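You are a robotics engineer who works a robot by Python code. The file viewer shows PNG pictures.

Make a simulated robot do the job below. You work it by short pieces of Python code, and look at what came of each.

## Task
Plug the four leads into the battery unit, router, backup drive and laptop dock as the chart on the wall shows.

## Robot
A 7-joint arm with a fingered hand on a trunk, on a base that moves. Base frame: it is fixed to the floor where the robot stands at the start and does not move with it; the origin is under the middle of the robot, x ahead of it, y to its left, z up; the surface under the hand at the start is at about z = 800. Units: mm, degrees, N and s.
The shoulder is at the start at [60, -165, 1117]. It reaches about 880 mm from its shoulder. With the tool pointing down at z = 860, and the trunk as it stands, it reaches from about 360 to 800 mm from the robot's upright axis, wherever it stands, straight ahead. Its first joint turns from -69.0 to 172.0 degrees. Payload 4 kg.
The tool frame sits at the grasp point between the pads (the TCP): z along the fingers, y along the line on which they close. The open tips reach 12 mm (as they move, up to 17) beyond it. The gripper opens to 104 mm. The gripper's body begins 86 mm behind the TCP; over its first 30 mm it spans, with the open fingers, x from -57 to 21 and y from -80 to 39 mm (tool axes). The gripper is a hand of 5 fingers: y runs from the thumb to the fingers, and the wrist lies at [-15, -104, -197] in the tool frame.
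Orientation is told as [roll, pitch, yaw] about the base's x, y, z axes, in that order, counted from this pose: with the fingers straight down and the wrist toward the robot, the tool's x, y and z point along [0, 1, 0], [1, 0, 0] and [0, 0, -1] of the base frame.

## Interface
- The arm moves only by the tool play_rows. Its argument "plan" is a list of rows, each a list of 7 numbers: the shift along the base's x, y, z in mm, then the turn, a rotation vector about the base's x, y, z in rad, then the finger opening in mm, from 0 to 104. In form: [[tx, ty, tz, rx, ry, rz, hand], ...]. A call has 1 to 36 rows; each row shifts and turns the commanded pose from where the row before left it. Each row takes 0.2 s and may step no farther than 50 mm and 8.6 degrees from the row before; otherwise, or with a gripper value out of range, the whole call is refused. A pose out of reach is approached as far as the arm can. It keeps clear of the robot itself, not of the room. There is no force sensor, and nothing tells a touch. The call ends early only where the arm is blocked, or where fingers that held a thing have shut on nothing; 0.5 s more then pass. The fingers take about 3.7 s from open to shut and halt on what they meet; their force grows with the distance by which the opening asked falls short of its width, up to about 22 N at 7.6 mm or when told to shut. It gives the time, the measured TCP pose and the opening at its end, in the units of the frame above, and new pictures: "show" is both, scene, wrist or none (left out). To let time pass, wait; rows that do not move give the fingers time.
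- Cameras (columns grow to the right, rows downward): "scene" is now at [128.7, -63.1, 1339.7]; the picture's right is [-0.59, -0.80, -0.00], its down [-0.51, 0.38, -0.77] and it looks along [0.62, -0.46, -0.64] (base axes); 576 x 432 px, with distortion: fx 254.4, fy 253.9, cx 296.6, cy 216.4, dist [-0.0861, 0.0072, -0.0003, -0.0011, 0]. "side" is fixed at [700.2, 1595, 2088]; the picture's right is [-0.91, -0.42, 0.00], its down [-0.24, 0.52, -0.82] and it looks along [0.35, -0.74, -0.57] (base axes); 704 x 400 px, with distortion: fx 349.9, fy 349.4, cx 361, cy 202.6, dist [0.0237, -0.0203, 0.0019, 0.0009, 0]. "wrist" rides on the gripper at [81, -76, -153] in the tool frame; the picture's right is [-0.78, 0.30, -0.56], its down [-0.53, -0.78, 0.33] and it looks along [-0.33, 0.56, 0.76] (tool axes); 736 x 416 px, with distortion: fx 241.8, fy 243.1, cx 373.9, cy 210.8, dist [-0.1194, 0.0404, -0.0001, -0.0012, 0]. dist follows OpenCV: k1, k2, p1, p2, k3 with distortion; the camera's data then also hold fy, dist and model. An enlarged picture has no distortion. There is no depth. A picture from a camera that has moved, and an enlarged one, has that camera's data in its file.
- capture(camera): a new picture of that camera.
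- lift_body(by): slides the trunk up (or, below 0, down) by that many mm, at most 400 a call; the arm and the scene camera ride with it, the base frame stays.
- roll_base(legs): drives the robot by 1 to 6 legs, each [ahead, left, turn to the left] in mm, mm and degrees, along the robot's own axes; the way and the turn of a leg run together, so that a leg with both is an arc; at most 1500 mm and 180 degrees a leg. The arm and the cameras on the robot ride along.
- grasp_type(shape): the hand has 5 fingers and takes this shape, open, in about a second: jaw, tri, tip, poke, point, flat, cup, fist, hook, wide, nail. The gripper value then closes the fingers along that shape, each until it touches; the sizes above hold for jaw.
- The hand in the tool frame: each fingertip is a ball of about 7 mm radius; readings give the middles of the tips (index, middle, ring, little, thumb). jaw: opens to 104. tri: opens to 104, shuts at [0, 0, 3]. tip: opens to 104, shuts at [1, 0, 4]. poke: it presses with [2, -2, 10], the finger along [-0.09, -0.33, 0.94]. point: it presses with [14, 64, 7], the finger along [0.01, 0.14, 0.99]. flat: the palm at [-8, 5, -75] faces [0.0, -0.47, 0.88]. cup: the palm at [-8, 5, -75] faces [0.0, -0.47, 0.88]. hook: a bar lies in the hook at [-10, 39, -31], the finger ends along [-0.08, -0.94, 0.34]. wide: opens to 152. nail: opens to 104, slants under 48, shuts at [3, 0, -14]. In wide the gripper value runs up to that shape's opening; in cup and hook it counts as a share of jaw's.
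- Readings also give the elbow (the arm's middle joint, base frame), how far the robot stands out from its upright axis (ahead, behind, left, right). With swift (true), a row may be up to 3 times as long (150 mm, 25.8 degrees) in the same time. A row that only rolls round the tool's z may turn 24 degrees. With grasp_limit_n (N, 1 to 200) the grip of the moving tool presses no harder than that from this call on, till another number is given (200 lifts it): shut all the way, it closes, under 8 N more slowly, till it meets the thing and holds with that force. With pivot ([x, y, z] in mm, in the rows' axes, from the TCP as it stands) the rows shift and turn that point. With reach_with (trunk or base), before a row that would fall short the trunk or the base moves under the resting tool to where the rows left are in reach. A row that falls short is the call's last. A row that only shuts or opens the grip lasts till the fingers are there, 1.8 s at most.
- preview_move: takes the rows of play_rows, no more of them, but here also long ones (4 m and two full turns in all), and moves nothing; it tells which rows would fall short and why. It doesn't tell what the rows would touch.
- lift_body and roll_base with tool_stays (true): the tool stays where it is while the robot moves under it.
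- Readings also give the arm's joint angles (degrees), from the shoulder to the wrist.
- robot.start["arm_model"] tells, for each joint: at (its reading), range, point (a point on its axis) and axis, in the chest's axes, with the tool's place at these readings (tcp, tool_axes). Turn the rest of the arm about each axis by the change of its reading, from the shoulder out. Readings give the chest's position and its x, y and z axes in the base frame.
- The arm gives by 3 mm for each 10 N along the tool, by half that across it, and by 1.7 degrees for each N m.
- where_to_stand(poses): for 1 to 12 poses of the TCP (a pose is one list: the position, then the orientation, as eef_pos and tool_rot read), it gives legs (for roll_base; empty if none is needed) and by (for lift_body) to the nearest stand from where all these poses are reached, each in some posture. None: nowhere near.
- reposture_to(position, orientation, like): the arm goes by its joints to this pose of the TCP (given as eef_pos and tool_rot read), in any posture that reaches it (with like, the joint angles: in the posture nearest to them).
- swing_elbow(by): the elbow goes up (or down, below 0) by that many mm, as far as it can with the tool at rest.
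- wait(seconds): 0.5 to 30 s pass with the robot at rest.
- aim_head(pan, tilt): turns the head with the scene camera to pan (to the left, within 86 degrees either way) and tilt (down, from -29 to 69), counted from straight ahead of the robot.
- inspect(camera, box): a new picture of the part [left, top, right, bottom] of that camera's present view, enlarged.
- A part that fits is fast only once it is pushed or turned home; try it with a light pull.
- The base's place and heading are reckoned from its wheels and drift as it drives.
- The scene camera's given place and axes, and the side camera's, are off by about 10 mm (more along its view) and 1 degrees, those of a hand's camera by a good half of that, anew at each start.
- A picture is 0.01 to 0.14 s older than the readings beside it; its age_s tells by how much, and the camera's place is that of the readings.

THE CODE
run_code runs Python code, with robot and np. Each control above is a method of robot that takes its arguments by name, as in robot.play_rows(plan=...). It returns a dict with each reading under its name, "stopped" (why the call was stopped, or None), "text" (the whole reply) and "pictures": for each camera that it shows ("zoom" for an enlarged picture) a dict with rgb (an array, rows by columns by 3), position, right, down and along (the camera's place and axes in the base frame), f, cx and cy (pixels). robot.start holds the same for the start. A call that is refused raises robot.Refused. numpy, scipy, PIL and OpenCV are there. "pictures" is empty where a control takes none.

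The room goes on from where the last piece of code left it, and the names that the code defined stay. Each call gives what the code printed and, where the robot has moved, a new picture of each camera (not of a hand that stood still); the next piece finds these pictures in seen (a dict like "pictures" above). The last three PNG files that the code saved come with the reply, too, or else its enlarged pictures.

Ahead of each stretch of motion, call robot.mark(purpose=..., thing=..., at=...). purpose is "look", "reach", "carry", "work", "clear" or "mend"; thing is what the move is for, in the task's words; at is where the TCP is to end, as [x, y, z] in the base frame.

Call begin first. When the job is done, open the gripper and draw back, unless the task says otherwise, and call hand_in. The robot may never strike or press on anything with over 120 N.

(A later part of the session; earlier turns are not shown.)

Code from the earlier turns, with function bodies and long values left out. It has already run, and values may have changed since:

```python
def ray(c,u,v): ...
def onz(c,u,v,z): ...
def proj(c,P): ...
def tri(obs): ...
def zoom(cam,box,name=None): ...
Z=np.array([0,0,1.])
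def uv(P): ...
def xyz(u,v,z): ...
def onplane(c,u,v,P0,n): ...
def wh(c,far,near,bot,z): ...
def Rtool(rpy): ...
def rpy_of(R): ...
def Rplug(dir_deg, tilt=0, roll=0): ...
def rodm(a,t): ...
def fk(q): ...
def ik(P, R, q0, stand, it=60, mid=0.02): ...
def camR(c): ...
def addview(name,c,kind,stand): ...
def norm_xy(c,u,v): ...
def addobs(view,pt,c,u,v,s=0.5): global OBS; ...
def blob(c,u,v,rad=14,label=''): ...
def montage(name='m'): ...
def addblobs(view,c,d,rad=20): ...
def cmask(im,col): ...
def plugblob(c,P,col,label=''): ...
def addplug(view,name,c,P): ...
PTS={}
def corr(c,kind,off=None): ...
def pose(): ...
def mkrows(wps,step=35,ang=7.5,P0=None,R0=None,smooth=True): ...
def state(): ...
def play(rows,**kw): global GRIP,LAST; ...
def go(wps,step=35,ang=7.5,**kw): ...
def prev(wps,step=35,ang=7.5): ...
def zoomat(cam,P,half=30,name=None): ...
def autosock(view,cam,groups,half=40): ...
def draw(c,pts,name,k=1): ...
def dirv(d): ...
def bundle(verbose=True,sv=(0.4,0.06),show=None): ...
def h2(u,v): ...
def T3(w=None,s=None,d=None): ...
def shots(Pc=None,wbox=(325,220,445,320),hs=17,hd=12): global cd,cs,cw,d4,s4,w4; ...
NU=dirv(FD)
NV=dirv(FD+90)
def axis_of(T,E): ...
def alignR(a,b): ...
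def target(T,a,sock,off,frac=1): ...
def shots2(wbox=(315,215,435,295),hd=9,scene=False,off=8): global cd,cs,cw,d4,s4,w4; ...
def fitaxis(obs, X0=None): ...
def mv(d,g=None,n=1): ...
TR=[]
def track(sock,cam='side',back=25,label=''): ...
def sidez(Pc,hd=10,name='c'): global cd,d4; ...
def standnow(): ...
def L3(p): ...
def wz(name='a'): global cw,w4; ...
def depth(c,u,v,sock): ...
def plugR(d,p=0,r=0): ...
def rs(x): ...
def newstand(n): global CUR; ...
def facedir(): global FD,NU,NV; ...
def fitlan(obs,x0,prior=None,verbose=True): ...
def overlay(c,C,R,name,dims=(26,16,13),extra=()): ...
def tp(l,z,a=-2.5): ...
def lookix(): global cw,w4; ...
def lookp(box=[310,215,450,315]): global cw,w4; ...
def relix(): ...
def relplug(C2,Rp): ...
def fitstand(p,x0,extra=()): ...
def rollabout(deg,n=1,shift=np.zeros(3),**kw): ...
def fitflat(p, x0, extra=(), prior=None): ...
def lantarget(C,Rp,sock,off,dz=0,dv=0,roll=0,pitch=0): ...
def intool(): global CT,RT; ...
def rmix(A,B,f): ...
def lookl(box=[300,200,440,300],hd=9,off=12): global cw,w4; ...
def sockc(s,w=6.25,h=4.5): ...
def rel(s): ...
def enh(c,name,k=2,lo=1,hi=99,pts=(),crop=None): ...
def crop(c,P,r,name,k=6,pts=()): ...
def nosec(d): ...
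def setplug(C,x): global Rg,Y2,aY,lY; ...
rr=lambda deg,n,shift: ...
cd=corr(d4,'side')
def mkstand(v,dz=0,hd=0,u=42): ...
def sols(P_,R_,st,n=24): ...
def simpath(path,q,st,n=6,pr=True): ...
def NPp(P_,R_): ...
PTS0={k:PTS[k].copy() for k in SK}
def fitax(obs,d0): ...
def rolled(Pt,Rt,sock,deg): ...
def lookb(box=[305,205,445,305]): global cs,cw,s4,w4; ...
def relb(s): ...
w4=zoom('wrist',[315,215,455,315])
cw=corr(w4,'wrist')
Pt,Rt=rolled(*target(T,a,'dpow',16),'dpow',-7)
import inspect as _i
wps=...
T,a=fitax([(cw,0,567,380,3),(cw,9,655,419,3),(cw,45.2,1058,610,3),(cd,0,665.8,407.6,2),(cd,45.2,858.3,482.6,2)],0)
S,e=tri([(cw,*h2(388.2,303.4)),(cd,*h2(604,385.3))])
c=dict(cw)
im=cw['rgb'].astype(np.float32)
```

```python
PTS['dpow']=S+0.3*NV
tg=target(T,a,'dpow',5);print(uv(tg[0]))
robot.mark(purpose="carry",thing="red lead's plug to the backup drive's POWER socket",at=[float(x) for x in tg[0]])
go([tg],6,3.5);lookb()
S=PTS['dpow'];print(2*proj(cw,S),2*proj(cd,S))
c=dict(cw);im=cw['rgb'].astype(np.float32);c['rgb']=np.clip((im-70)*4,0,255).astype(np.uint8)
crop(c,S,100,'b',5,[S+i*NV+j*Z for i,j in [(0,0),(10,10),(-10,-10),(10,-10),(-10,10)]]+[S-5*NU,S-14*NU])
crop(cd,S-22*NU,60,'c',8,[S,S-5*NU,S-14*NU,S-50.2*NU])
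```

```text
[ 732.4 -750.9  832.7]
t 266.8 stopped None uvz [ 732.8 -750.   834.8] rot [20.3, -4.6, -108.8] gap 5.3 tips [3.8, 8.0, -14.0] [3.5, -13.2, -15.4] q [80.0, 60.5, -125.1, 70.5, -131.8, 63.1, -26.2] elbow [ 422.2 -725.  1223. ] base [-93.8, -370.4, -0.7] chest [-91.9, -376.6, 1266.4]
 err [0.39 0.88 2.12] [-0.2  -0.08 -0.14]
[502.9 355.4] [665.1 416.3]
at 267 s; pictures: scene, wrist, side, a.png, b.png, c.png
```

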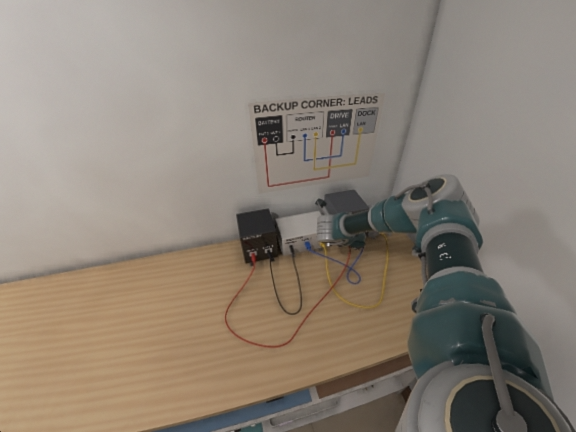

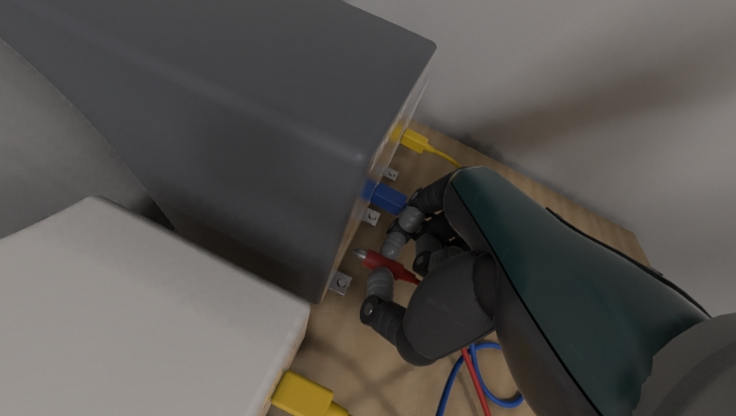

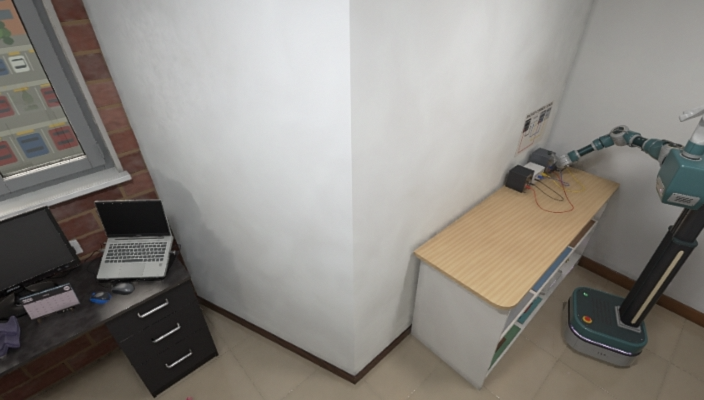

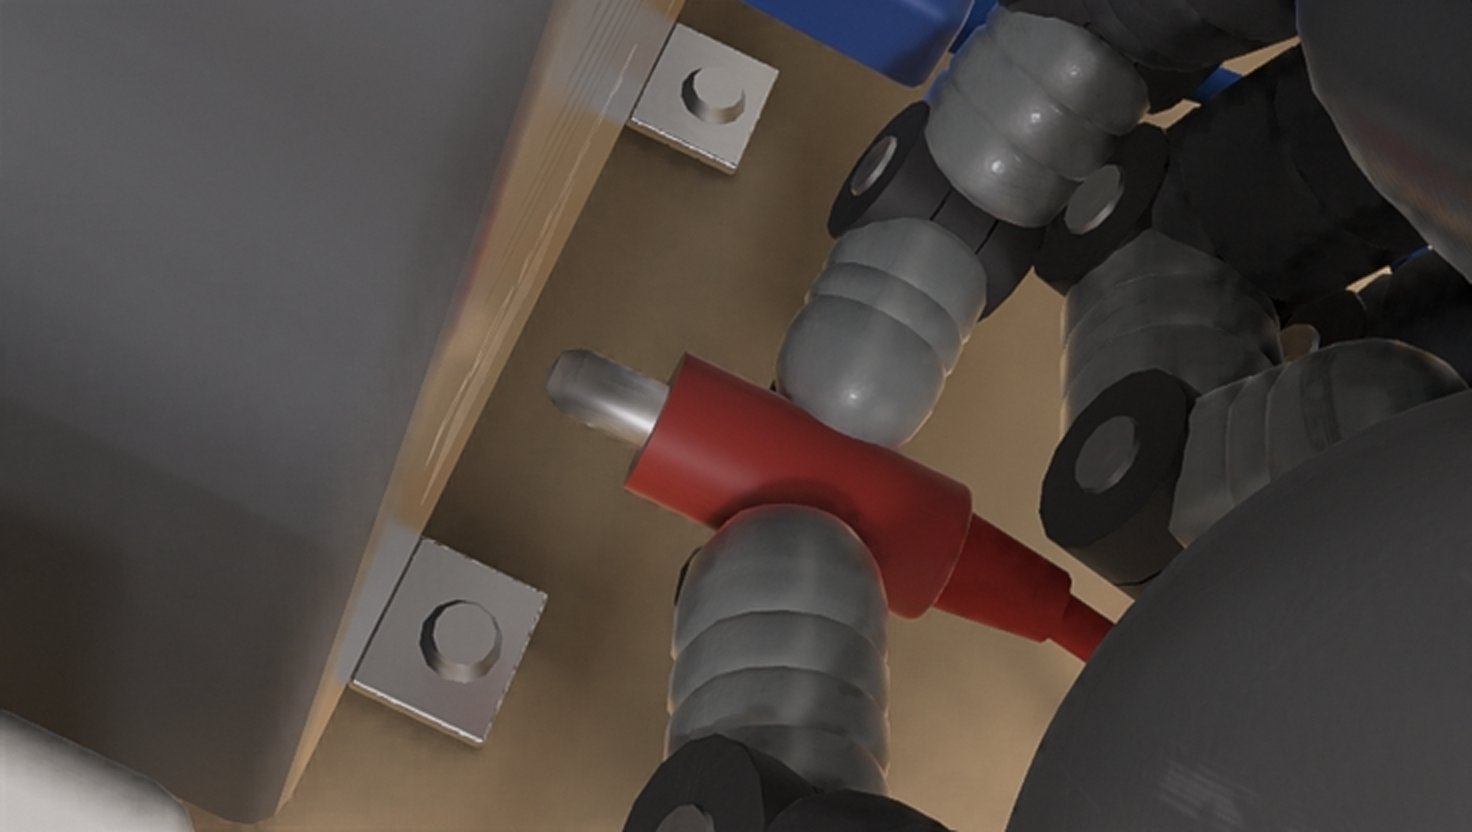

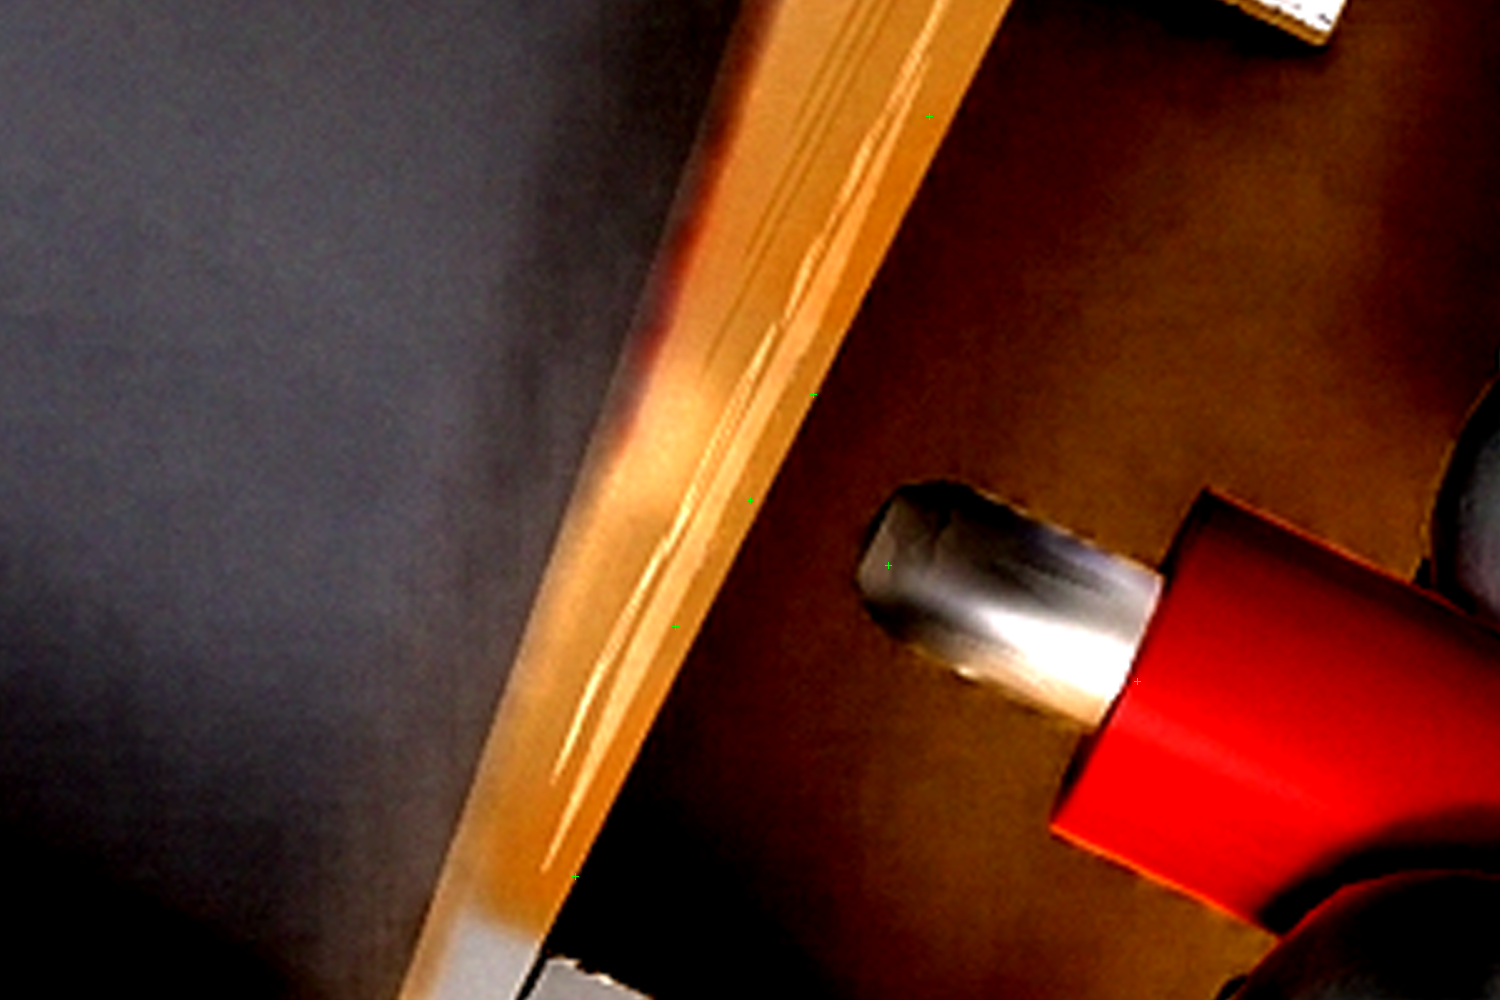

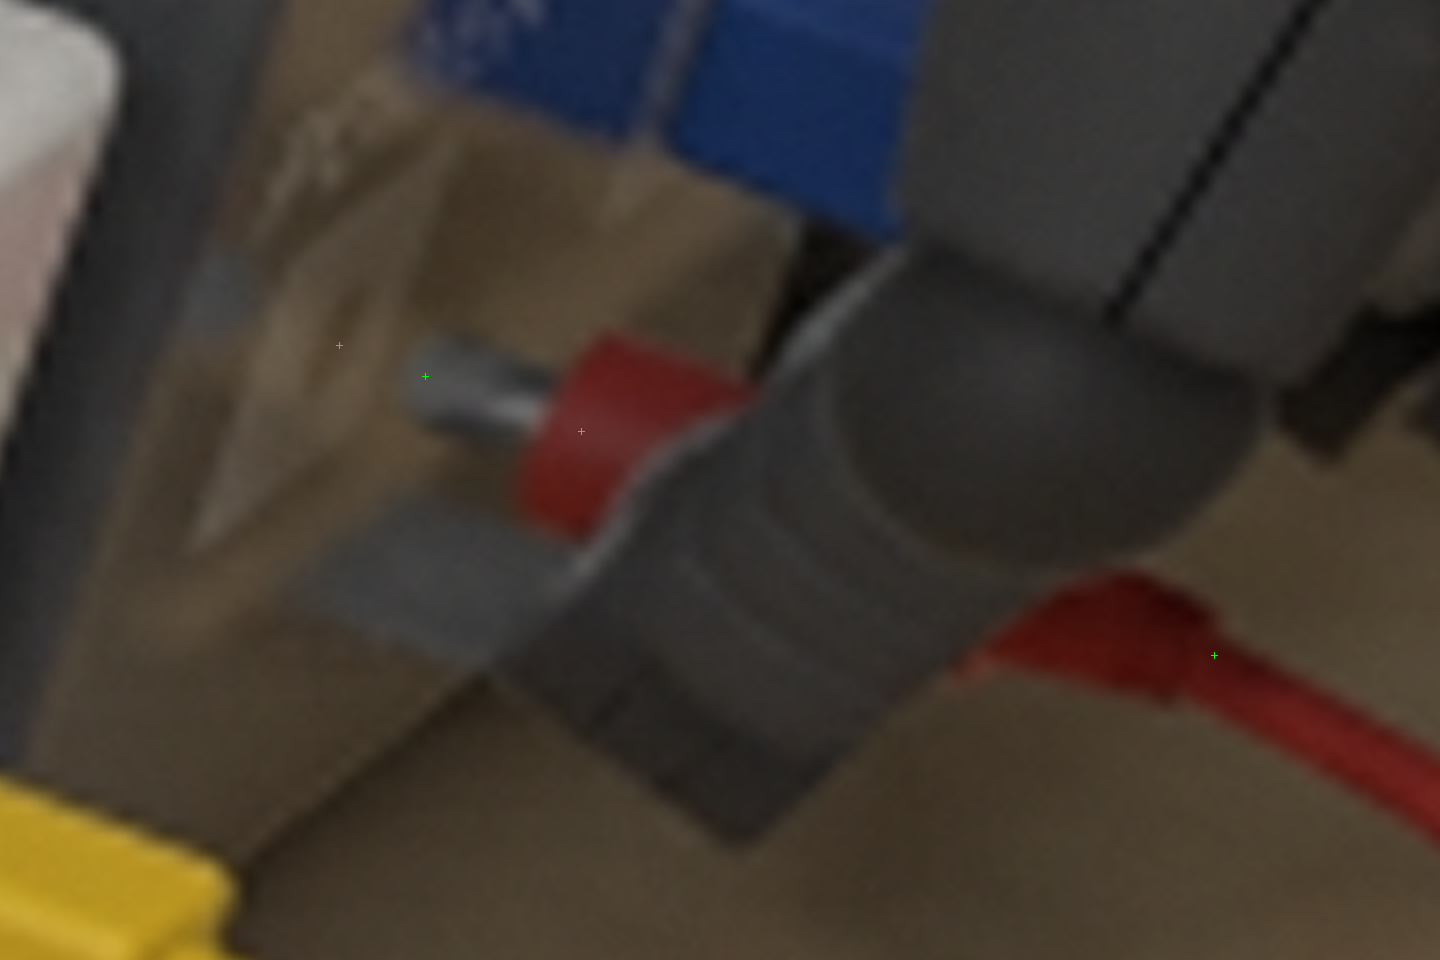

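```python
TR.clear();track('dpow',label='before')
robot.mark(purpose="work",thing="red lead's plug into the backup drive's POWER socket",at=[float(x) for x in pose()[0]+15*NU])
play(mv(4*NU+0.7*NV+0.7*Z,n=2)+mv(9*NU+0.6*NV,n=4))
lookb();track('dpow',label='in');draw(w4,[],'a',2);crop(cd,S-22*NU,60,'c',8,[S,S-36*NU])
```

```text
t 268.5 stopped None uvz [ 744.3 -751.9  834.9] rot [20.3, -4.5, -109.0] gap 5.3 tips [4.2, 7.4, -12.3] [3.1, -12.2, -16.5] q [79.2, 58.7, -124.5, 66.8, -130.1, 62.1, -28.0] elbow [ 431.  -713.1 1219.8] base [-93.9, -370.4, -0.7] chest [-92.3, -376.6, 1265.1]
at 269 s; pictures: scene, wrist, side, t.png, a.png, c.png
```

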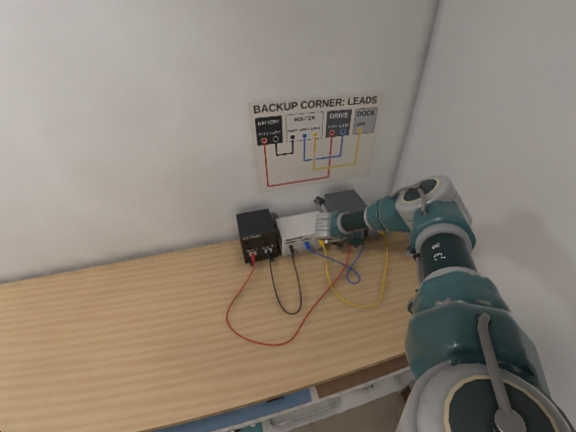

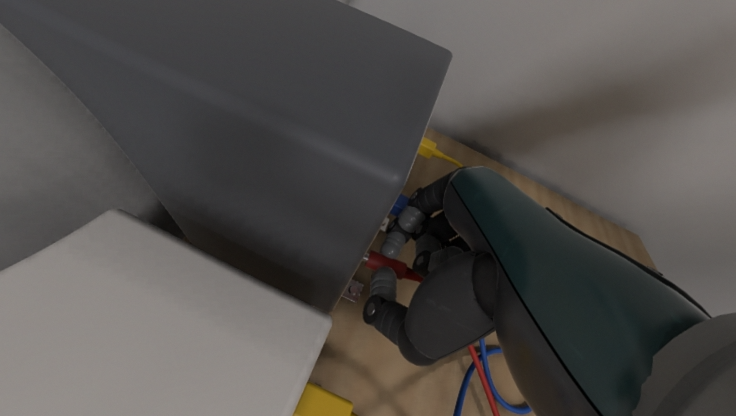

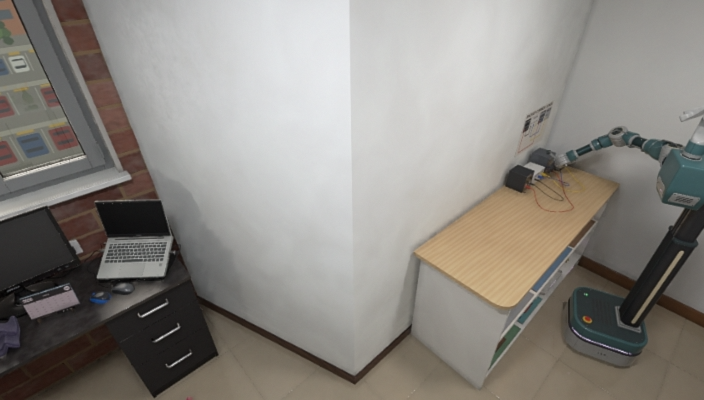

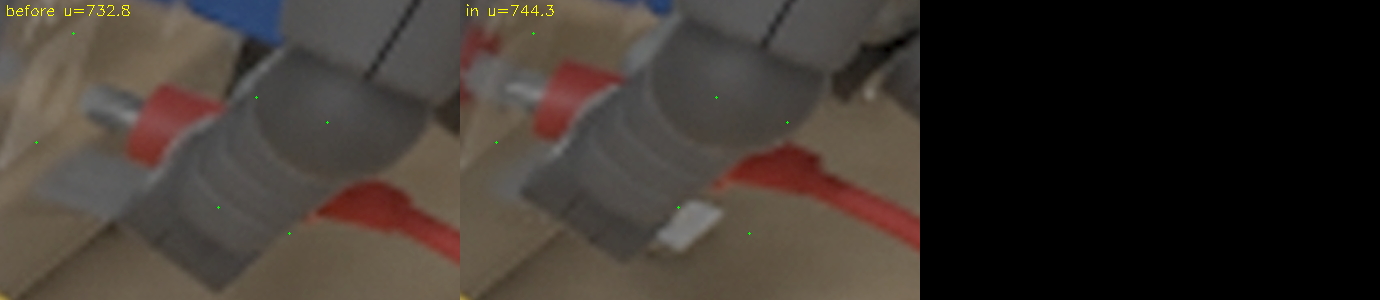

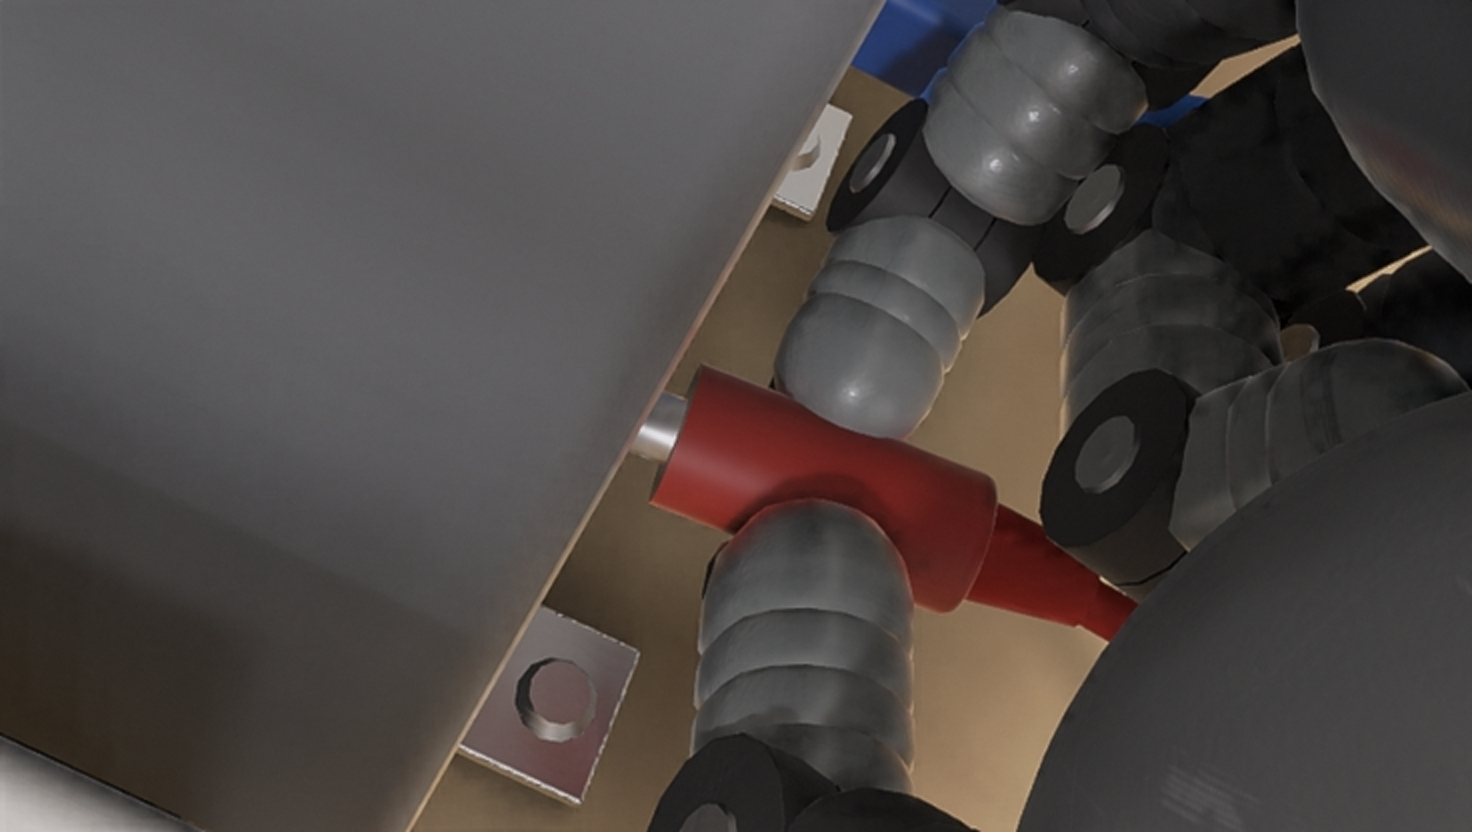

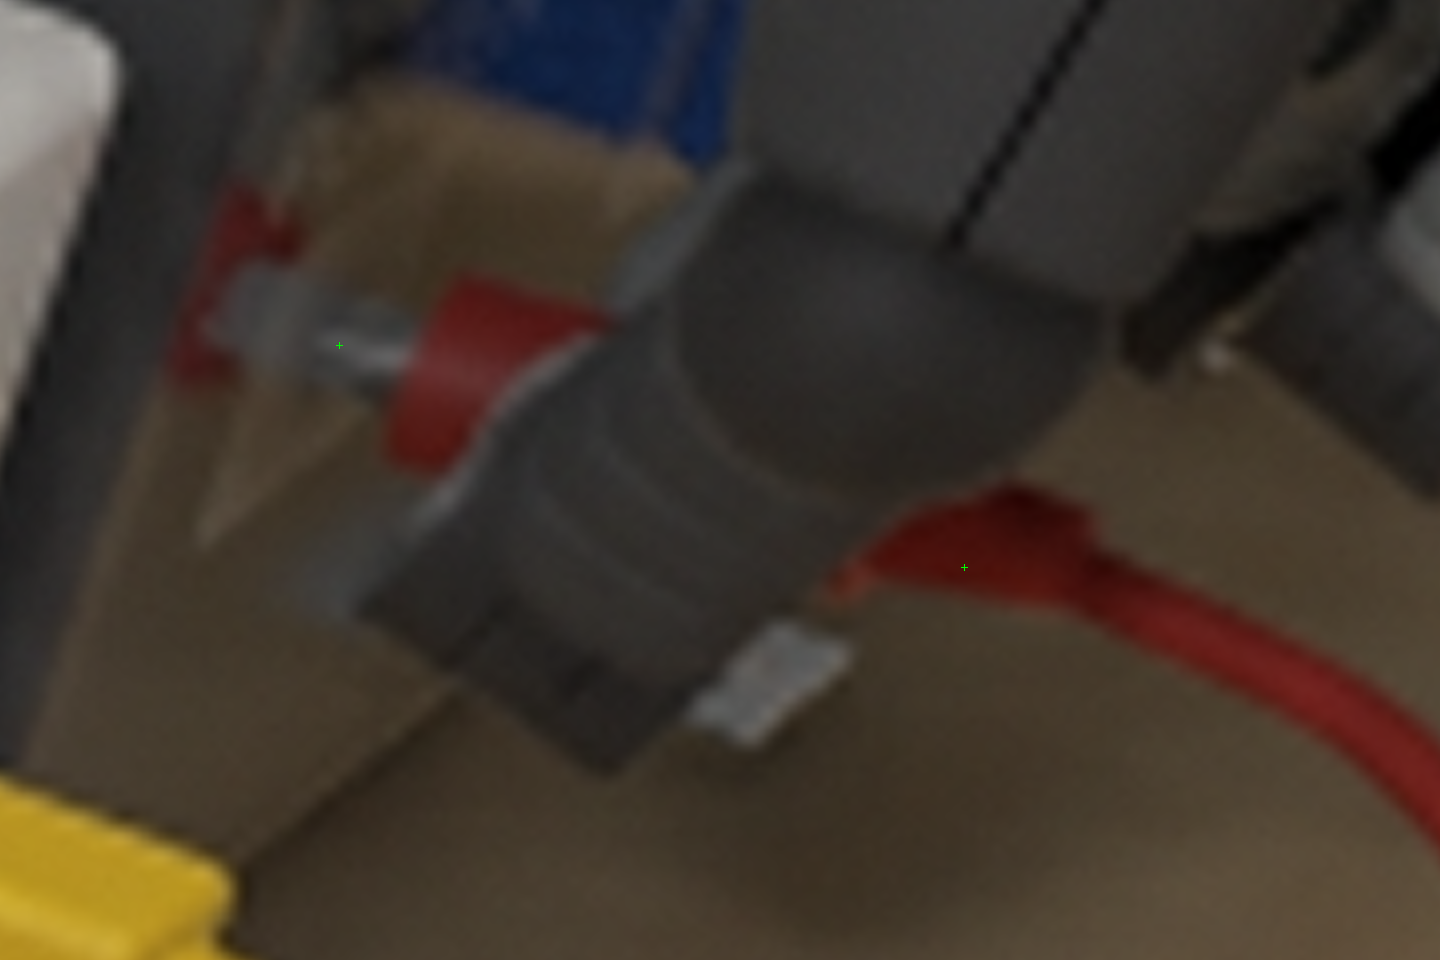

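```python
s0=2*proj(cd,S)+.5
sp=lambda x,y:tuple(s0+(np.array([x,y])-[339,345])/4)
T,a=fitax([(cw,9,676,433,3),(cw,45.2,1089,602,3),(cd,9,*sp(432,370),3),(cd,45.2,*sp(1080,566),2)],0);relb('dpow')
print(uv(T-22*a),uv(S-16*NU))
```

```text
tip [ 762.6 -750.   843.8] dir,pitch [ 0.8 -2.7] sd [0.3 0.7 1.2 1.1 1.8] res [-0.2  0.1 -0.9  0.2  1.   0.   1.2 -0.5] in tool [20.2 -0.7 -2. ] [0.92, 0.013, 0.392]
tip rel socket: along 3.5 left -1.2 up -0.4
[ 740.6 -750.3  844.8] [ 743.1 -748.5  844.2]
at 269 s; pictures: none, as the robot has not moved
```

```python
robot.mark(purpose="work",thing="red lead's plug pressed home in the backup drive's POWER socket",at=[float(x) for x in pose()[0]+9*NU])
play(mv(0.5*NU)+mv(9.5*NU+1.4*NV,n=5),grasp_limit_n=200)
lookb();track('dpow',label='home');draw(w4,[],'a',2);crop(cd,S-22*NU,60,'c',8,[S,S-36*NU])
```

```text
t 269.9 stopped None uvz [ 748.3 -750.5  834. ] rot [20.1, -4.7, -109.0] gap 4.9 tips [4.0, 9.3, -13.2] [1.6, -11.8, -15.7] q [78.7, 57.5, -124.1, 64.5, -129.0, 61.7, -29.3] elbow [ 433.4 -706.8 1214.7] base [-93.8, -370.4, -0.7] chest [-93.4, -374.5, 1265.4]
at 270 s; pictures: scene, wrist, side, t.png, a.png, c.png
```

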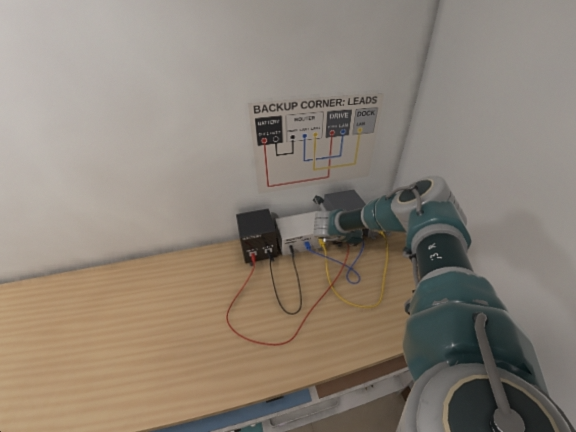

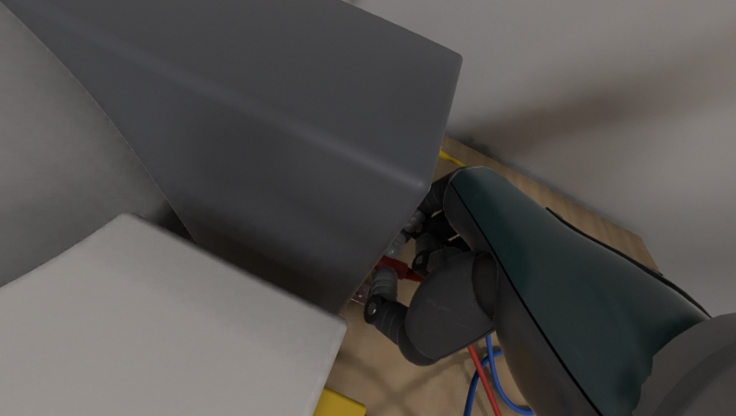

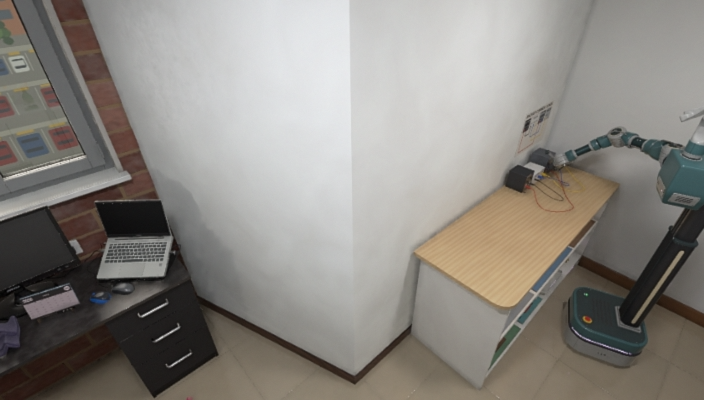

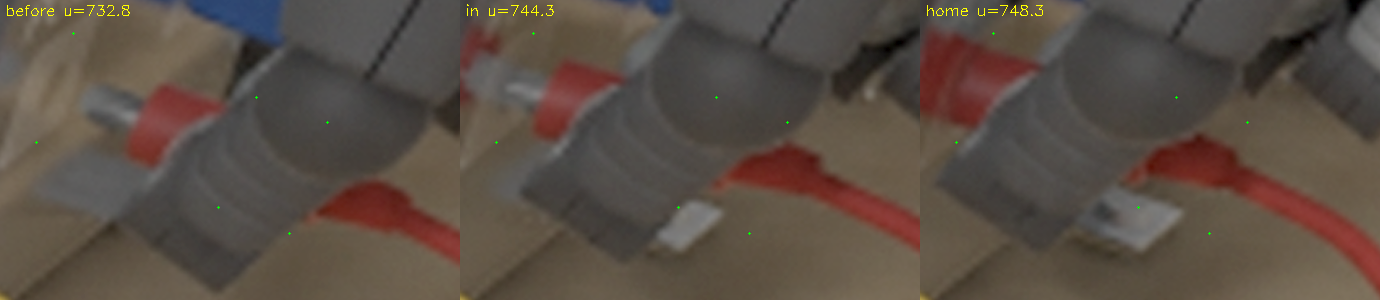

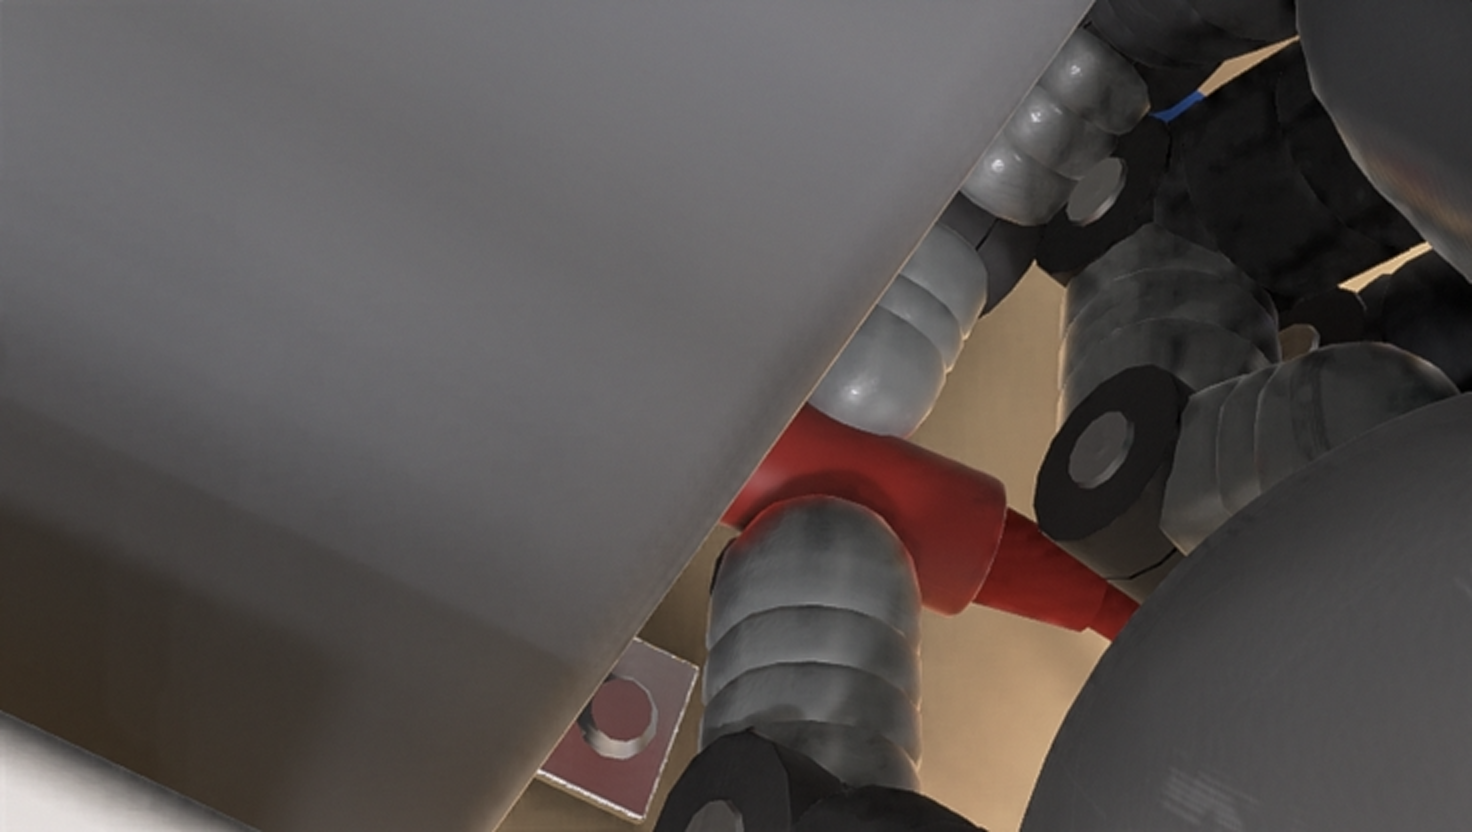

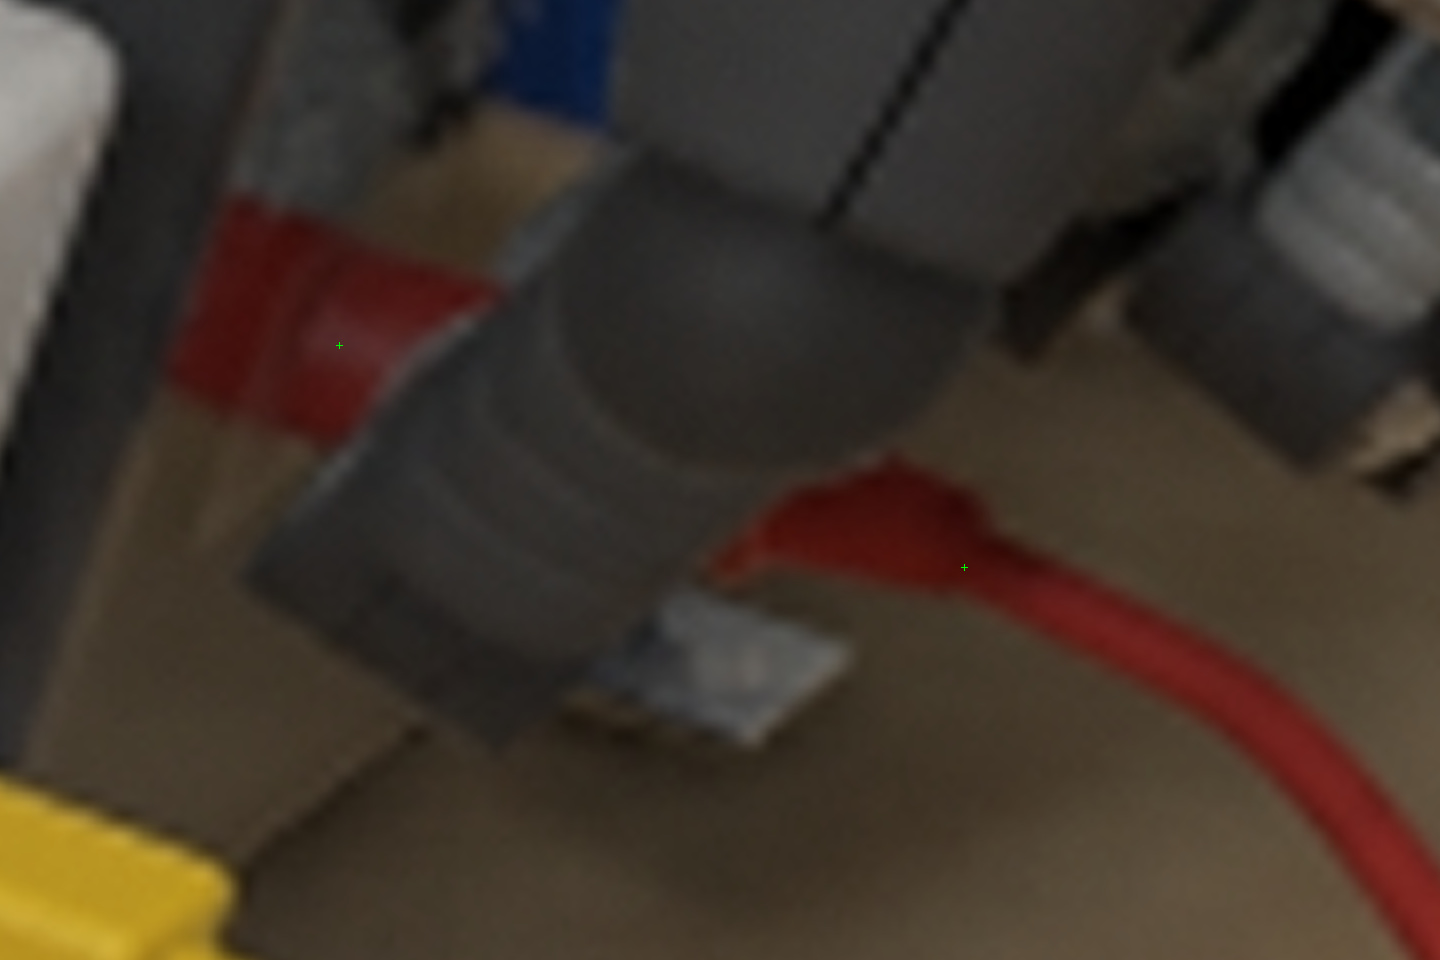

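```python
robot.mark(purpose="work",thing="light pull on the red plug in the backup drive's POWER socket",at=[float(x) for x in pose()[0]-6*NU])
play(mv(-12.5*NU-1.2*NV,n=5))
lookb();track('dpow',label='pull');draw(w4,[],'a',2);crop(cd,S-22*NU,60,'c',8,[S,S-36*NU])
```

```text
t 271.1 stopped None uvz [ 746.5 -748.1  833.8] rot [20.3, -4.4, -108.8] gap 4.0 tips [2.9, 9.1, -12.5] [5.2, -11.0, -14.9] q [79.3, 58.9, -124.2, 67.3, -130.4, 62.5, -27.8] elbow [ 427.9 -715.2 1219.3] base [-93.5, -370.5, -0.6] chest [-89.1, -378.0, 1265.4]
at 271 s; pictures: scene, wrist, side, t.png, a.png, c.png
```

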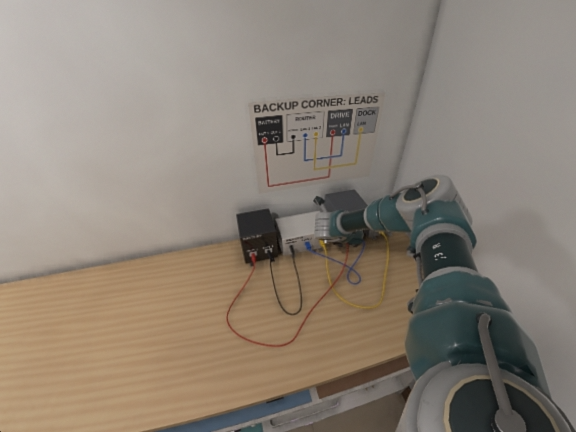

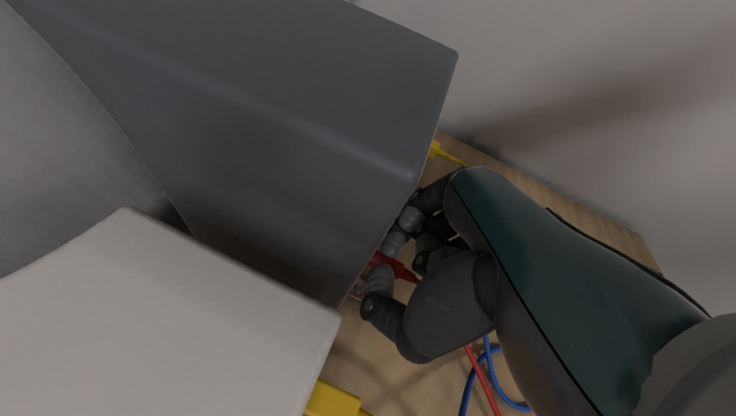

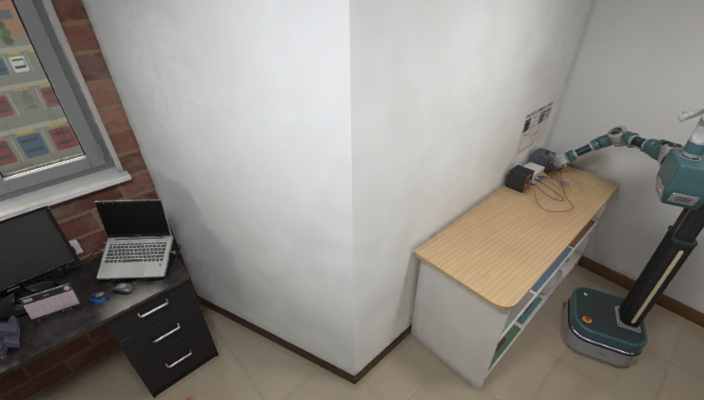

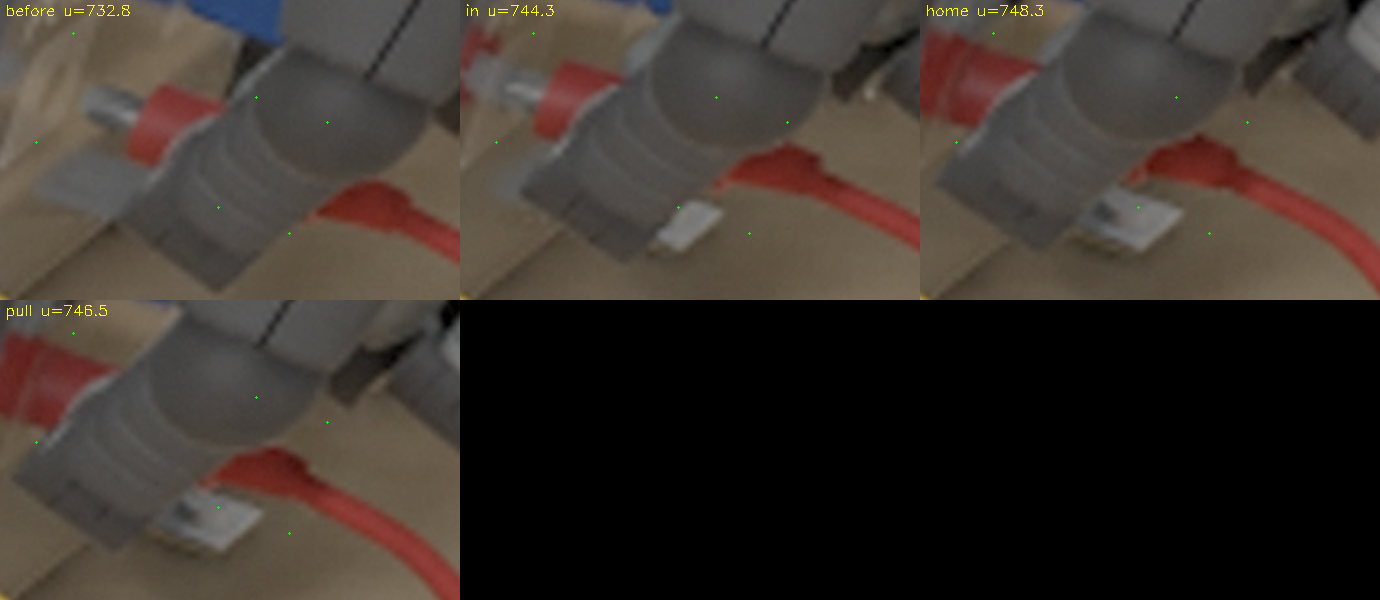

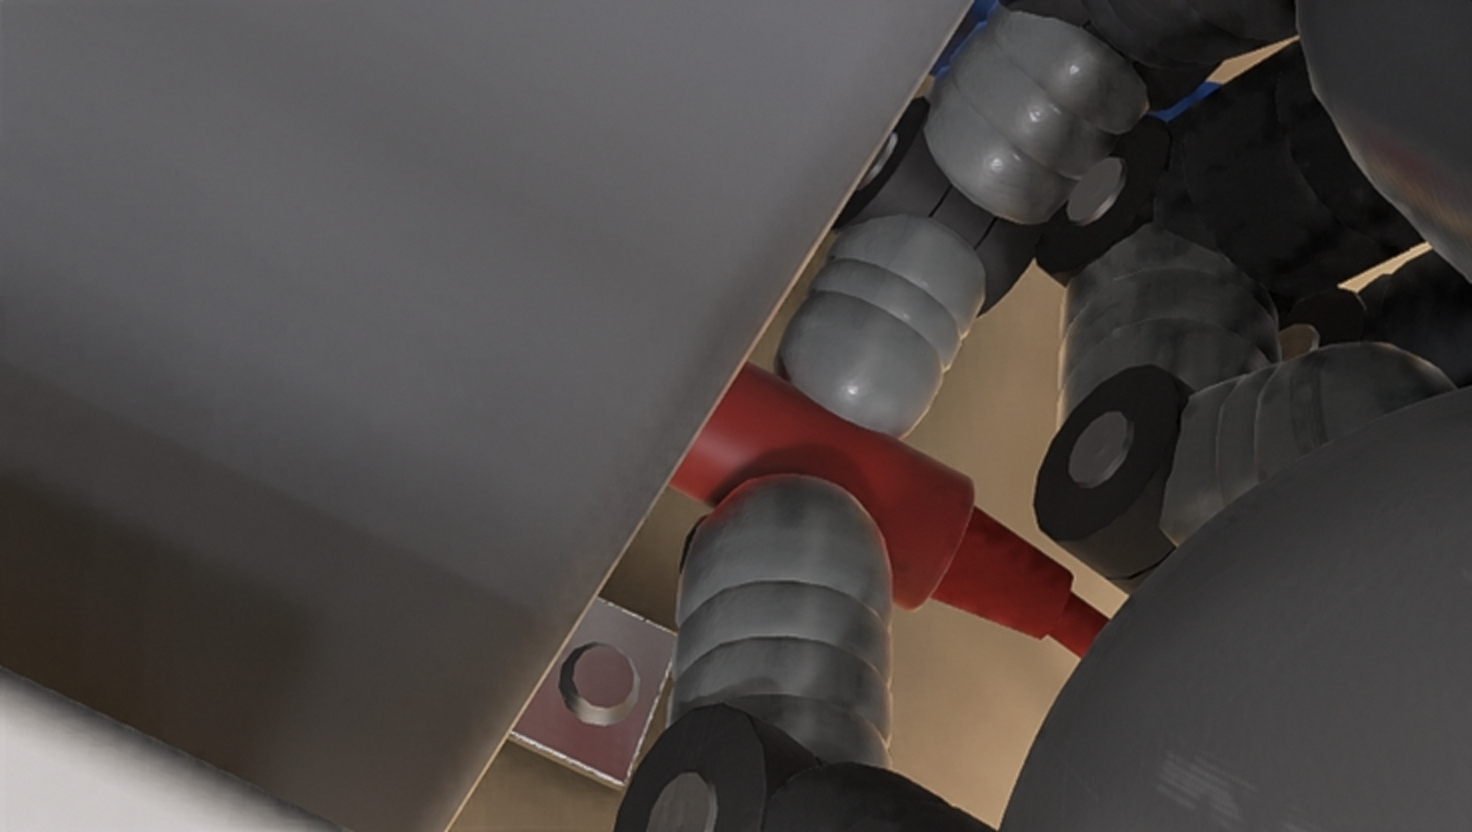

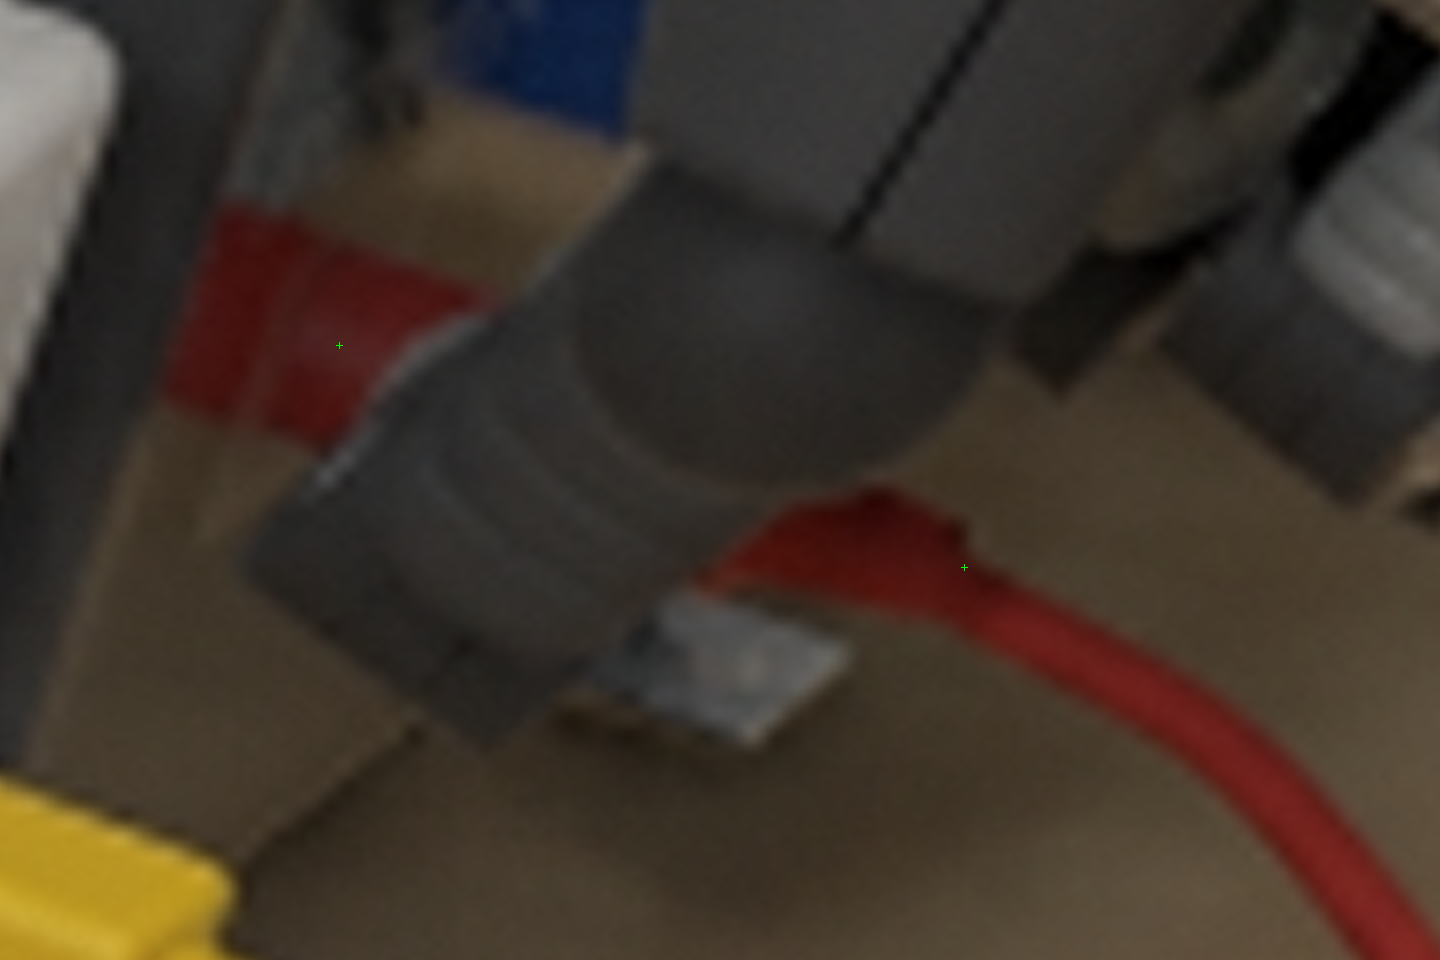

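```python
P,R=pose();Pe=xyz(610,-690,965)
robot.mark(purpose="clear",thing="red lead's plug in the backup drive's POWER socket",at=[float(x) for x in Pe])
play(mv(3.5*NU,18)+2*mv(0*NU,18));GRIP=18
lookb();track('dpow',label='open');draw(w4,[],'a',2);crop(cd,S-22*NU,100,'c',5,[S,S-36*NU])
P,R=pose()
wps=[(P-7*NU+16*Z,R,18,8),(P-50*NU+58*Z,R,22,22),(Pe,R,70,32)]
print(robot.preview_move(plan=mkrows(wps))['text'])
```

```text
t 272.2 stopped None uvz [ 745.  -748.   835.3] rot [20.3, -4.5, -108.7] gap 19.4 tips [3.5, 16.9, -13.9] [3.1, -16.8, -15.2] q [79.2, 58.5, -124.1, 66.7, -130.2, 62.2, -28.3] elbow [ 427.3 -713.4 1218.3] base [-93.9, -370.3, -0.7] chest [-90.5, -376.1, 1265.5]
every row is in reach
fingertips at the last pose, as now bent (base frame): [[321.0, -877.0, 980.0], [307.0, -847.0, 1009.0], [289.0, -839.0, 1012.0], [277.0, -833.0, 1013.0], [332.0, -844.0, 978.0]]
at 272 s; pictures: scene, wrist, side, t.png, a.png, c.png
```

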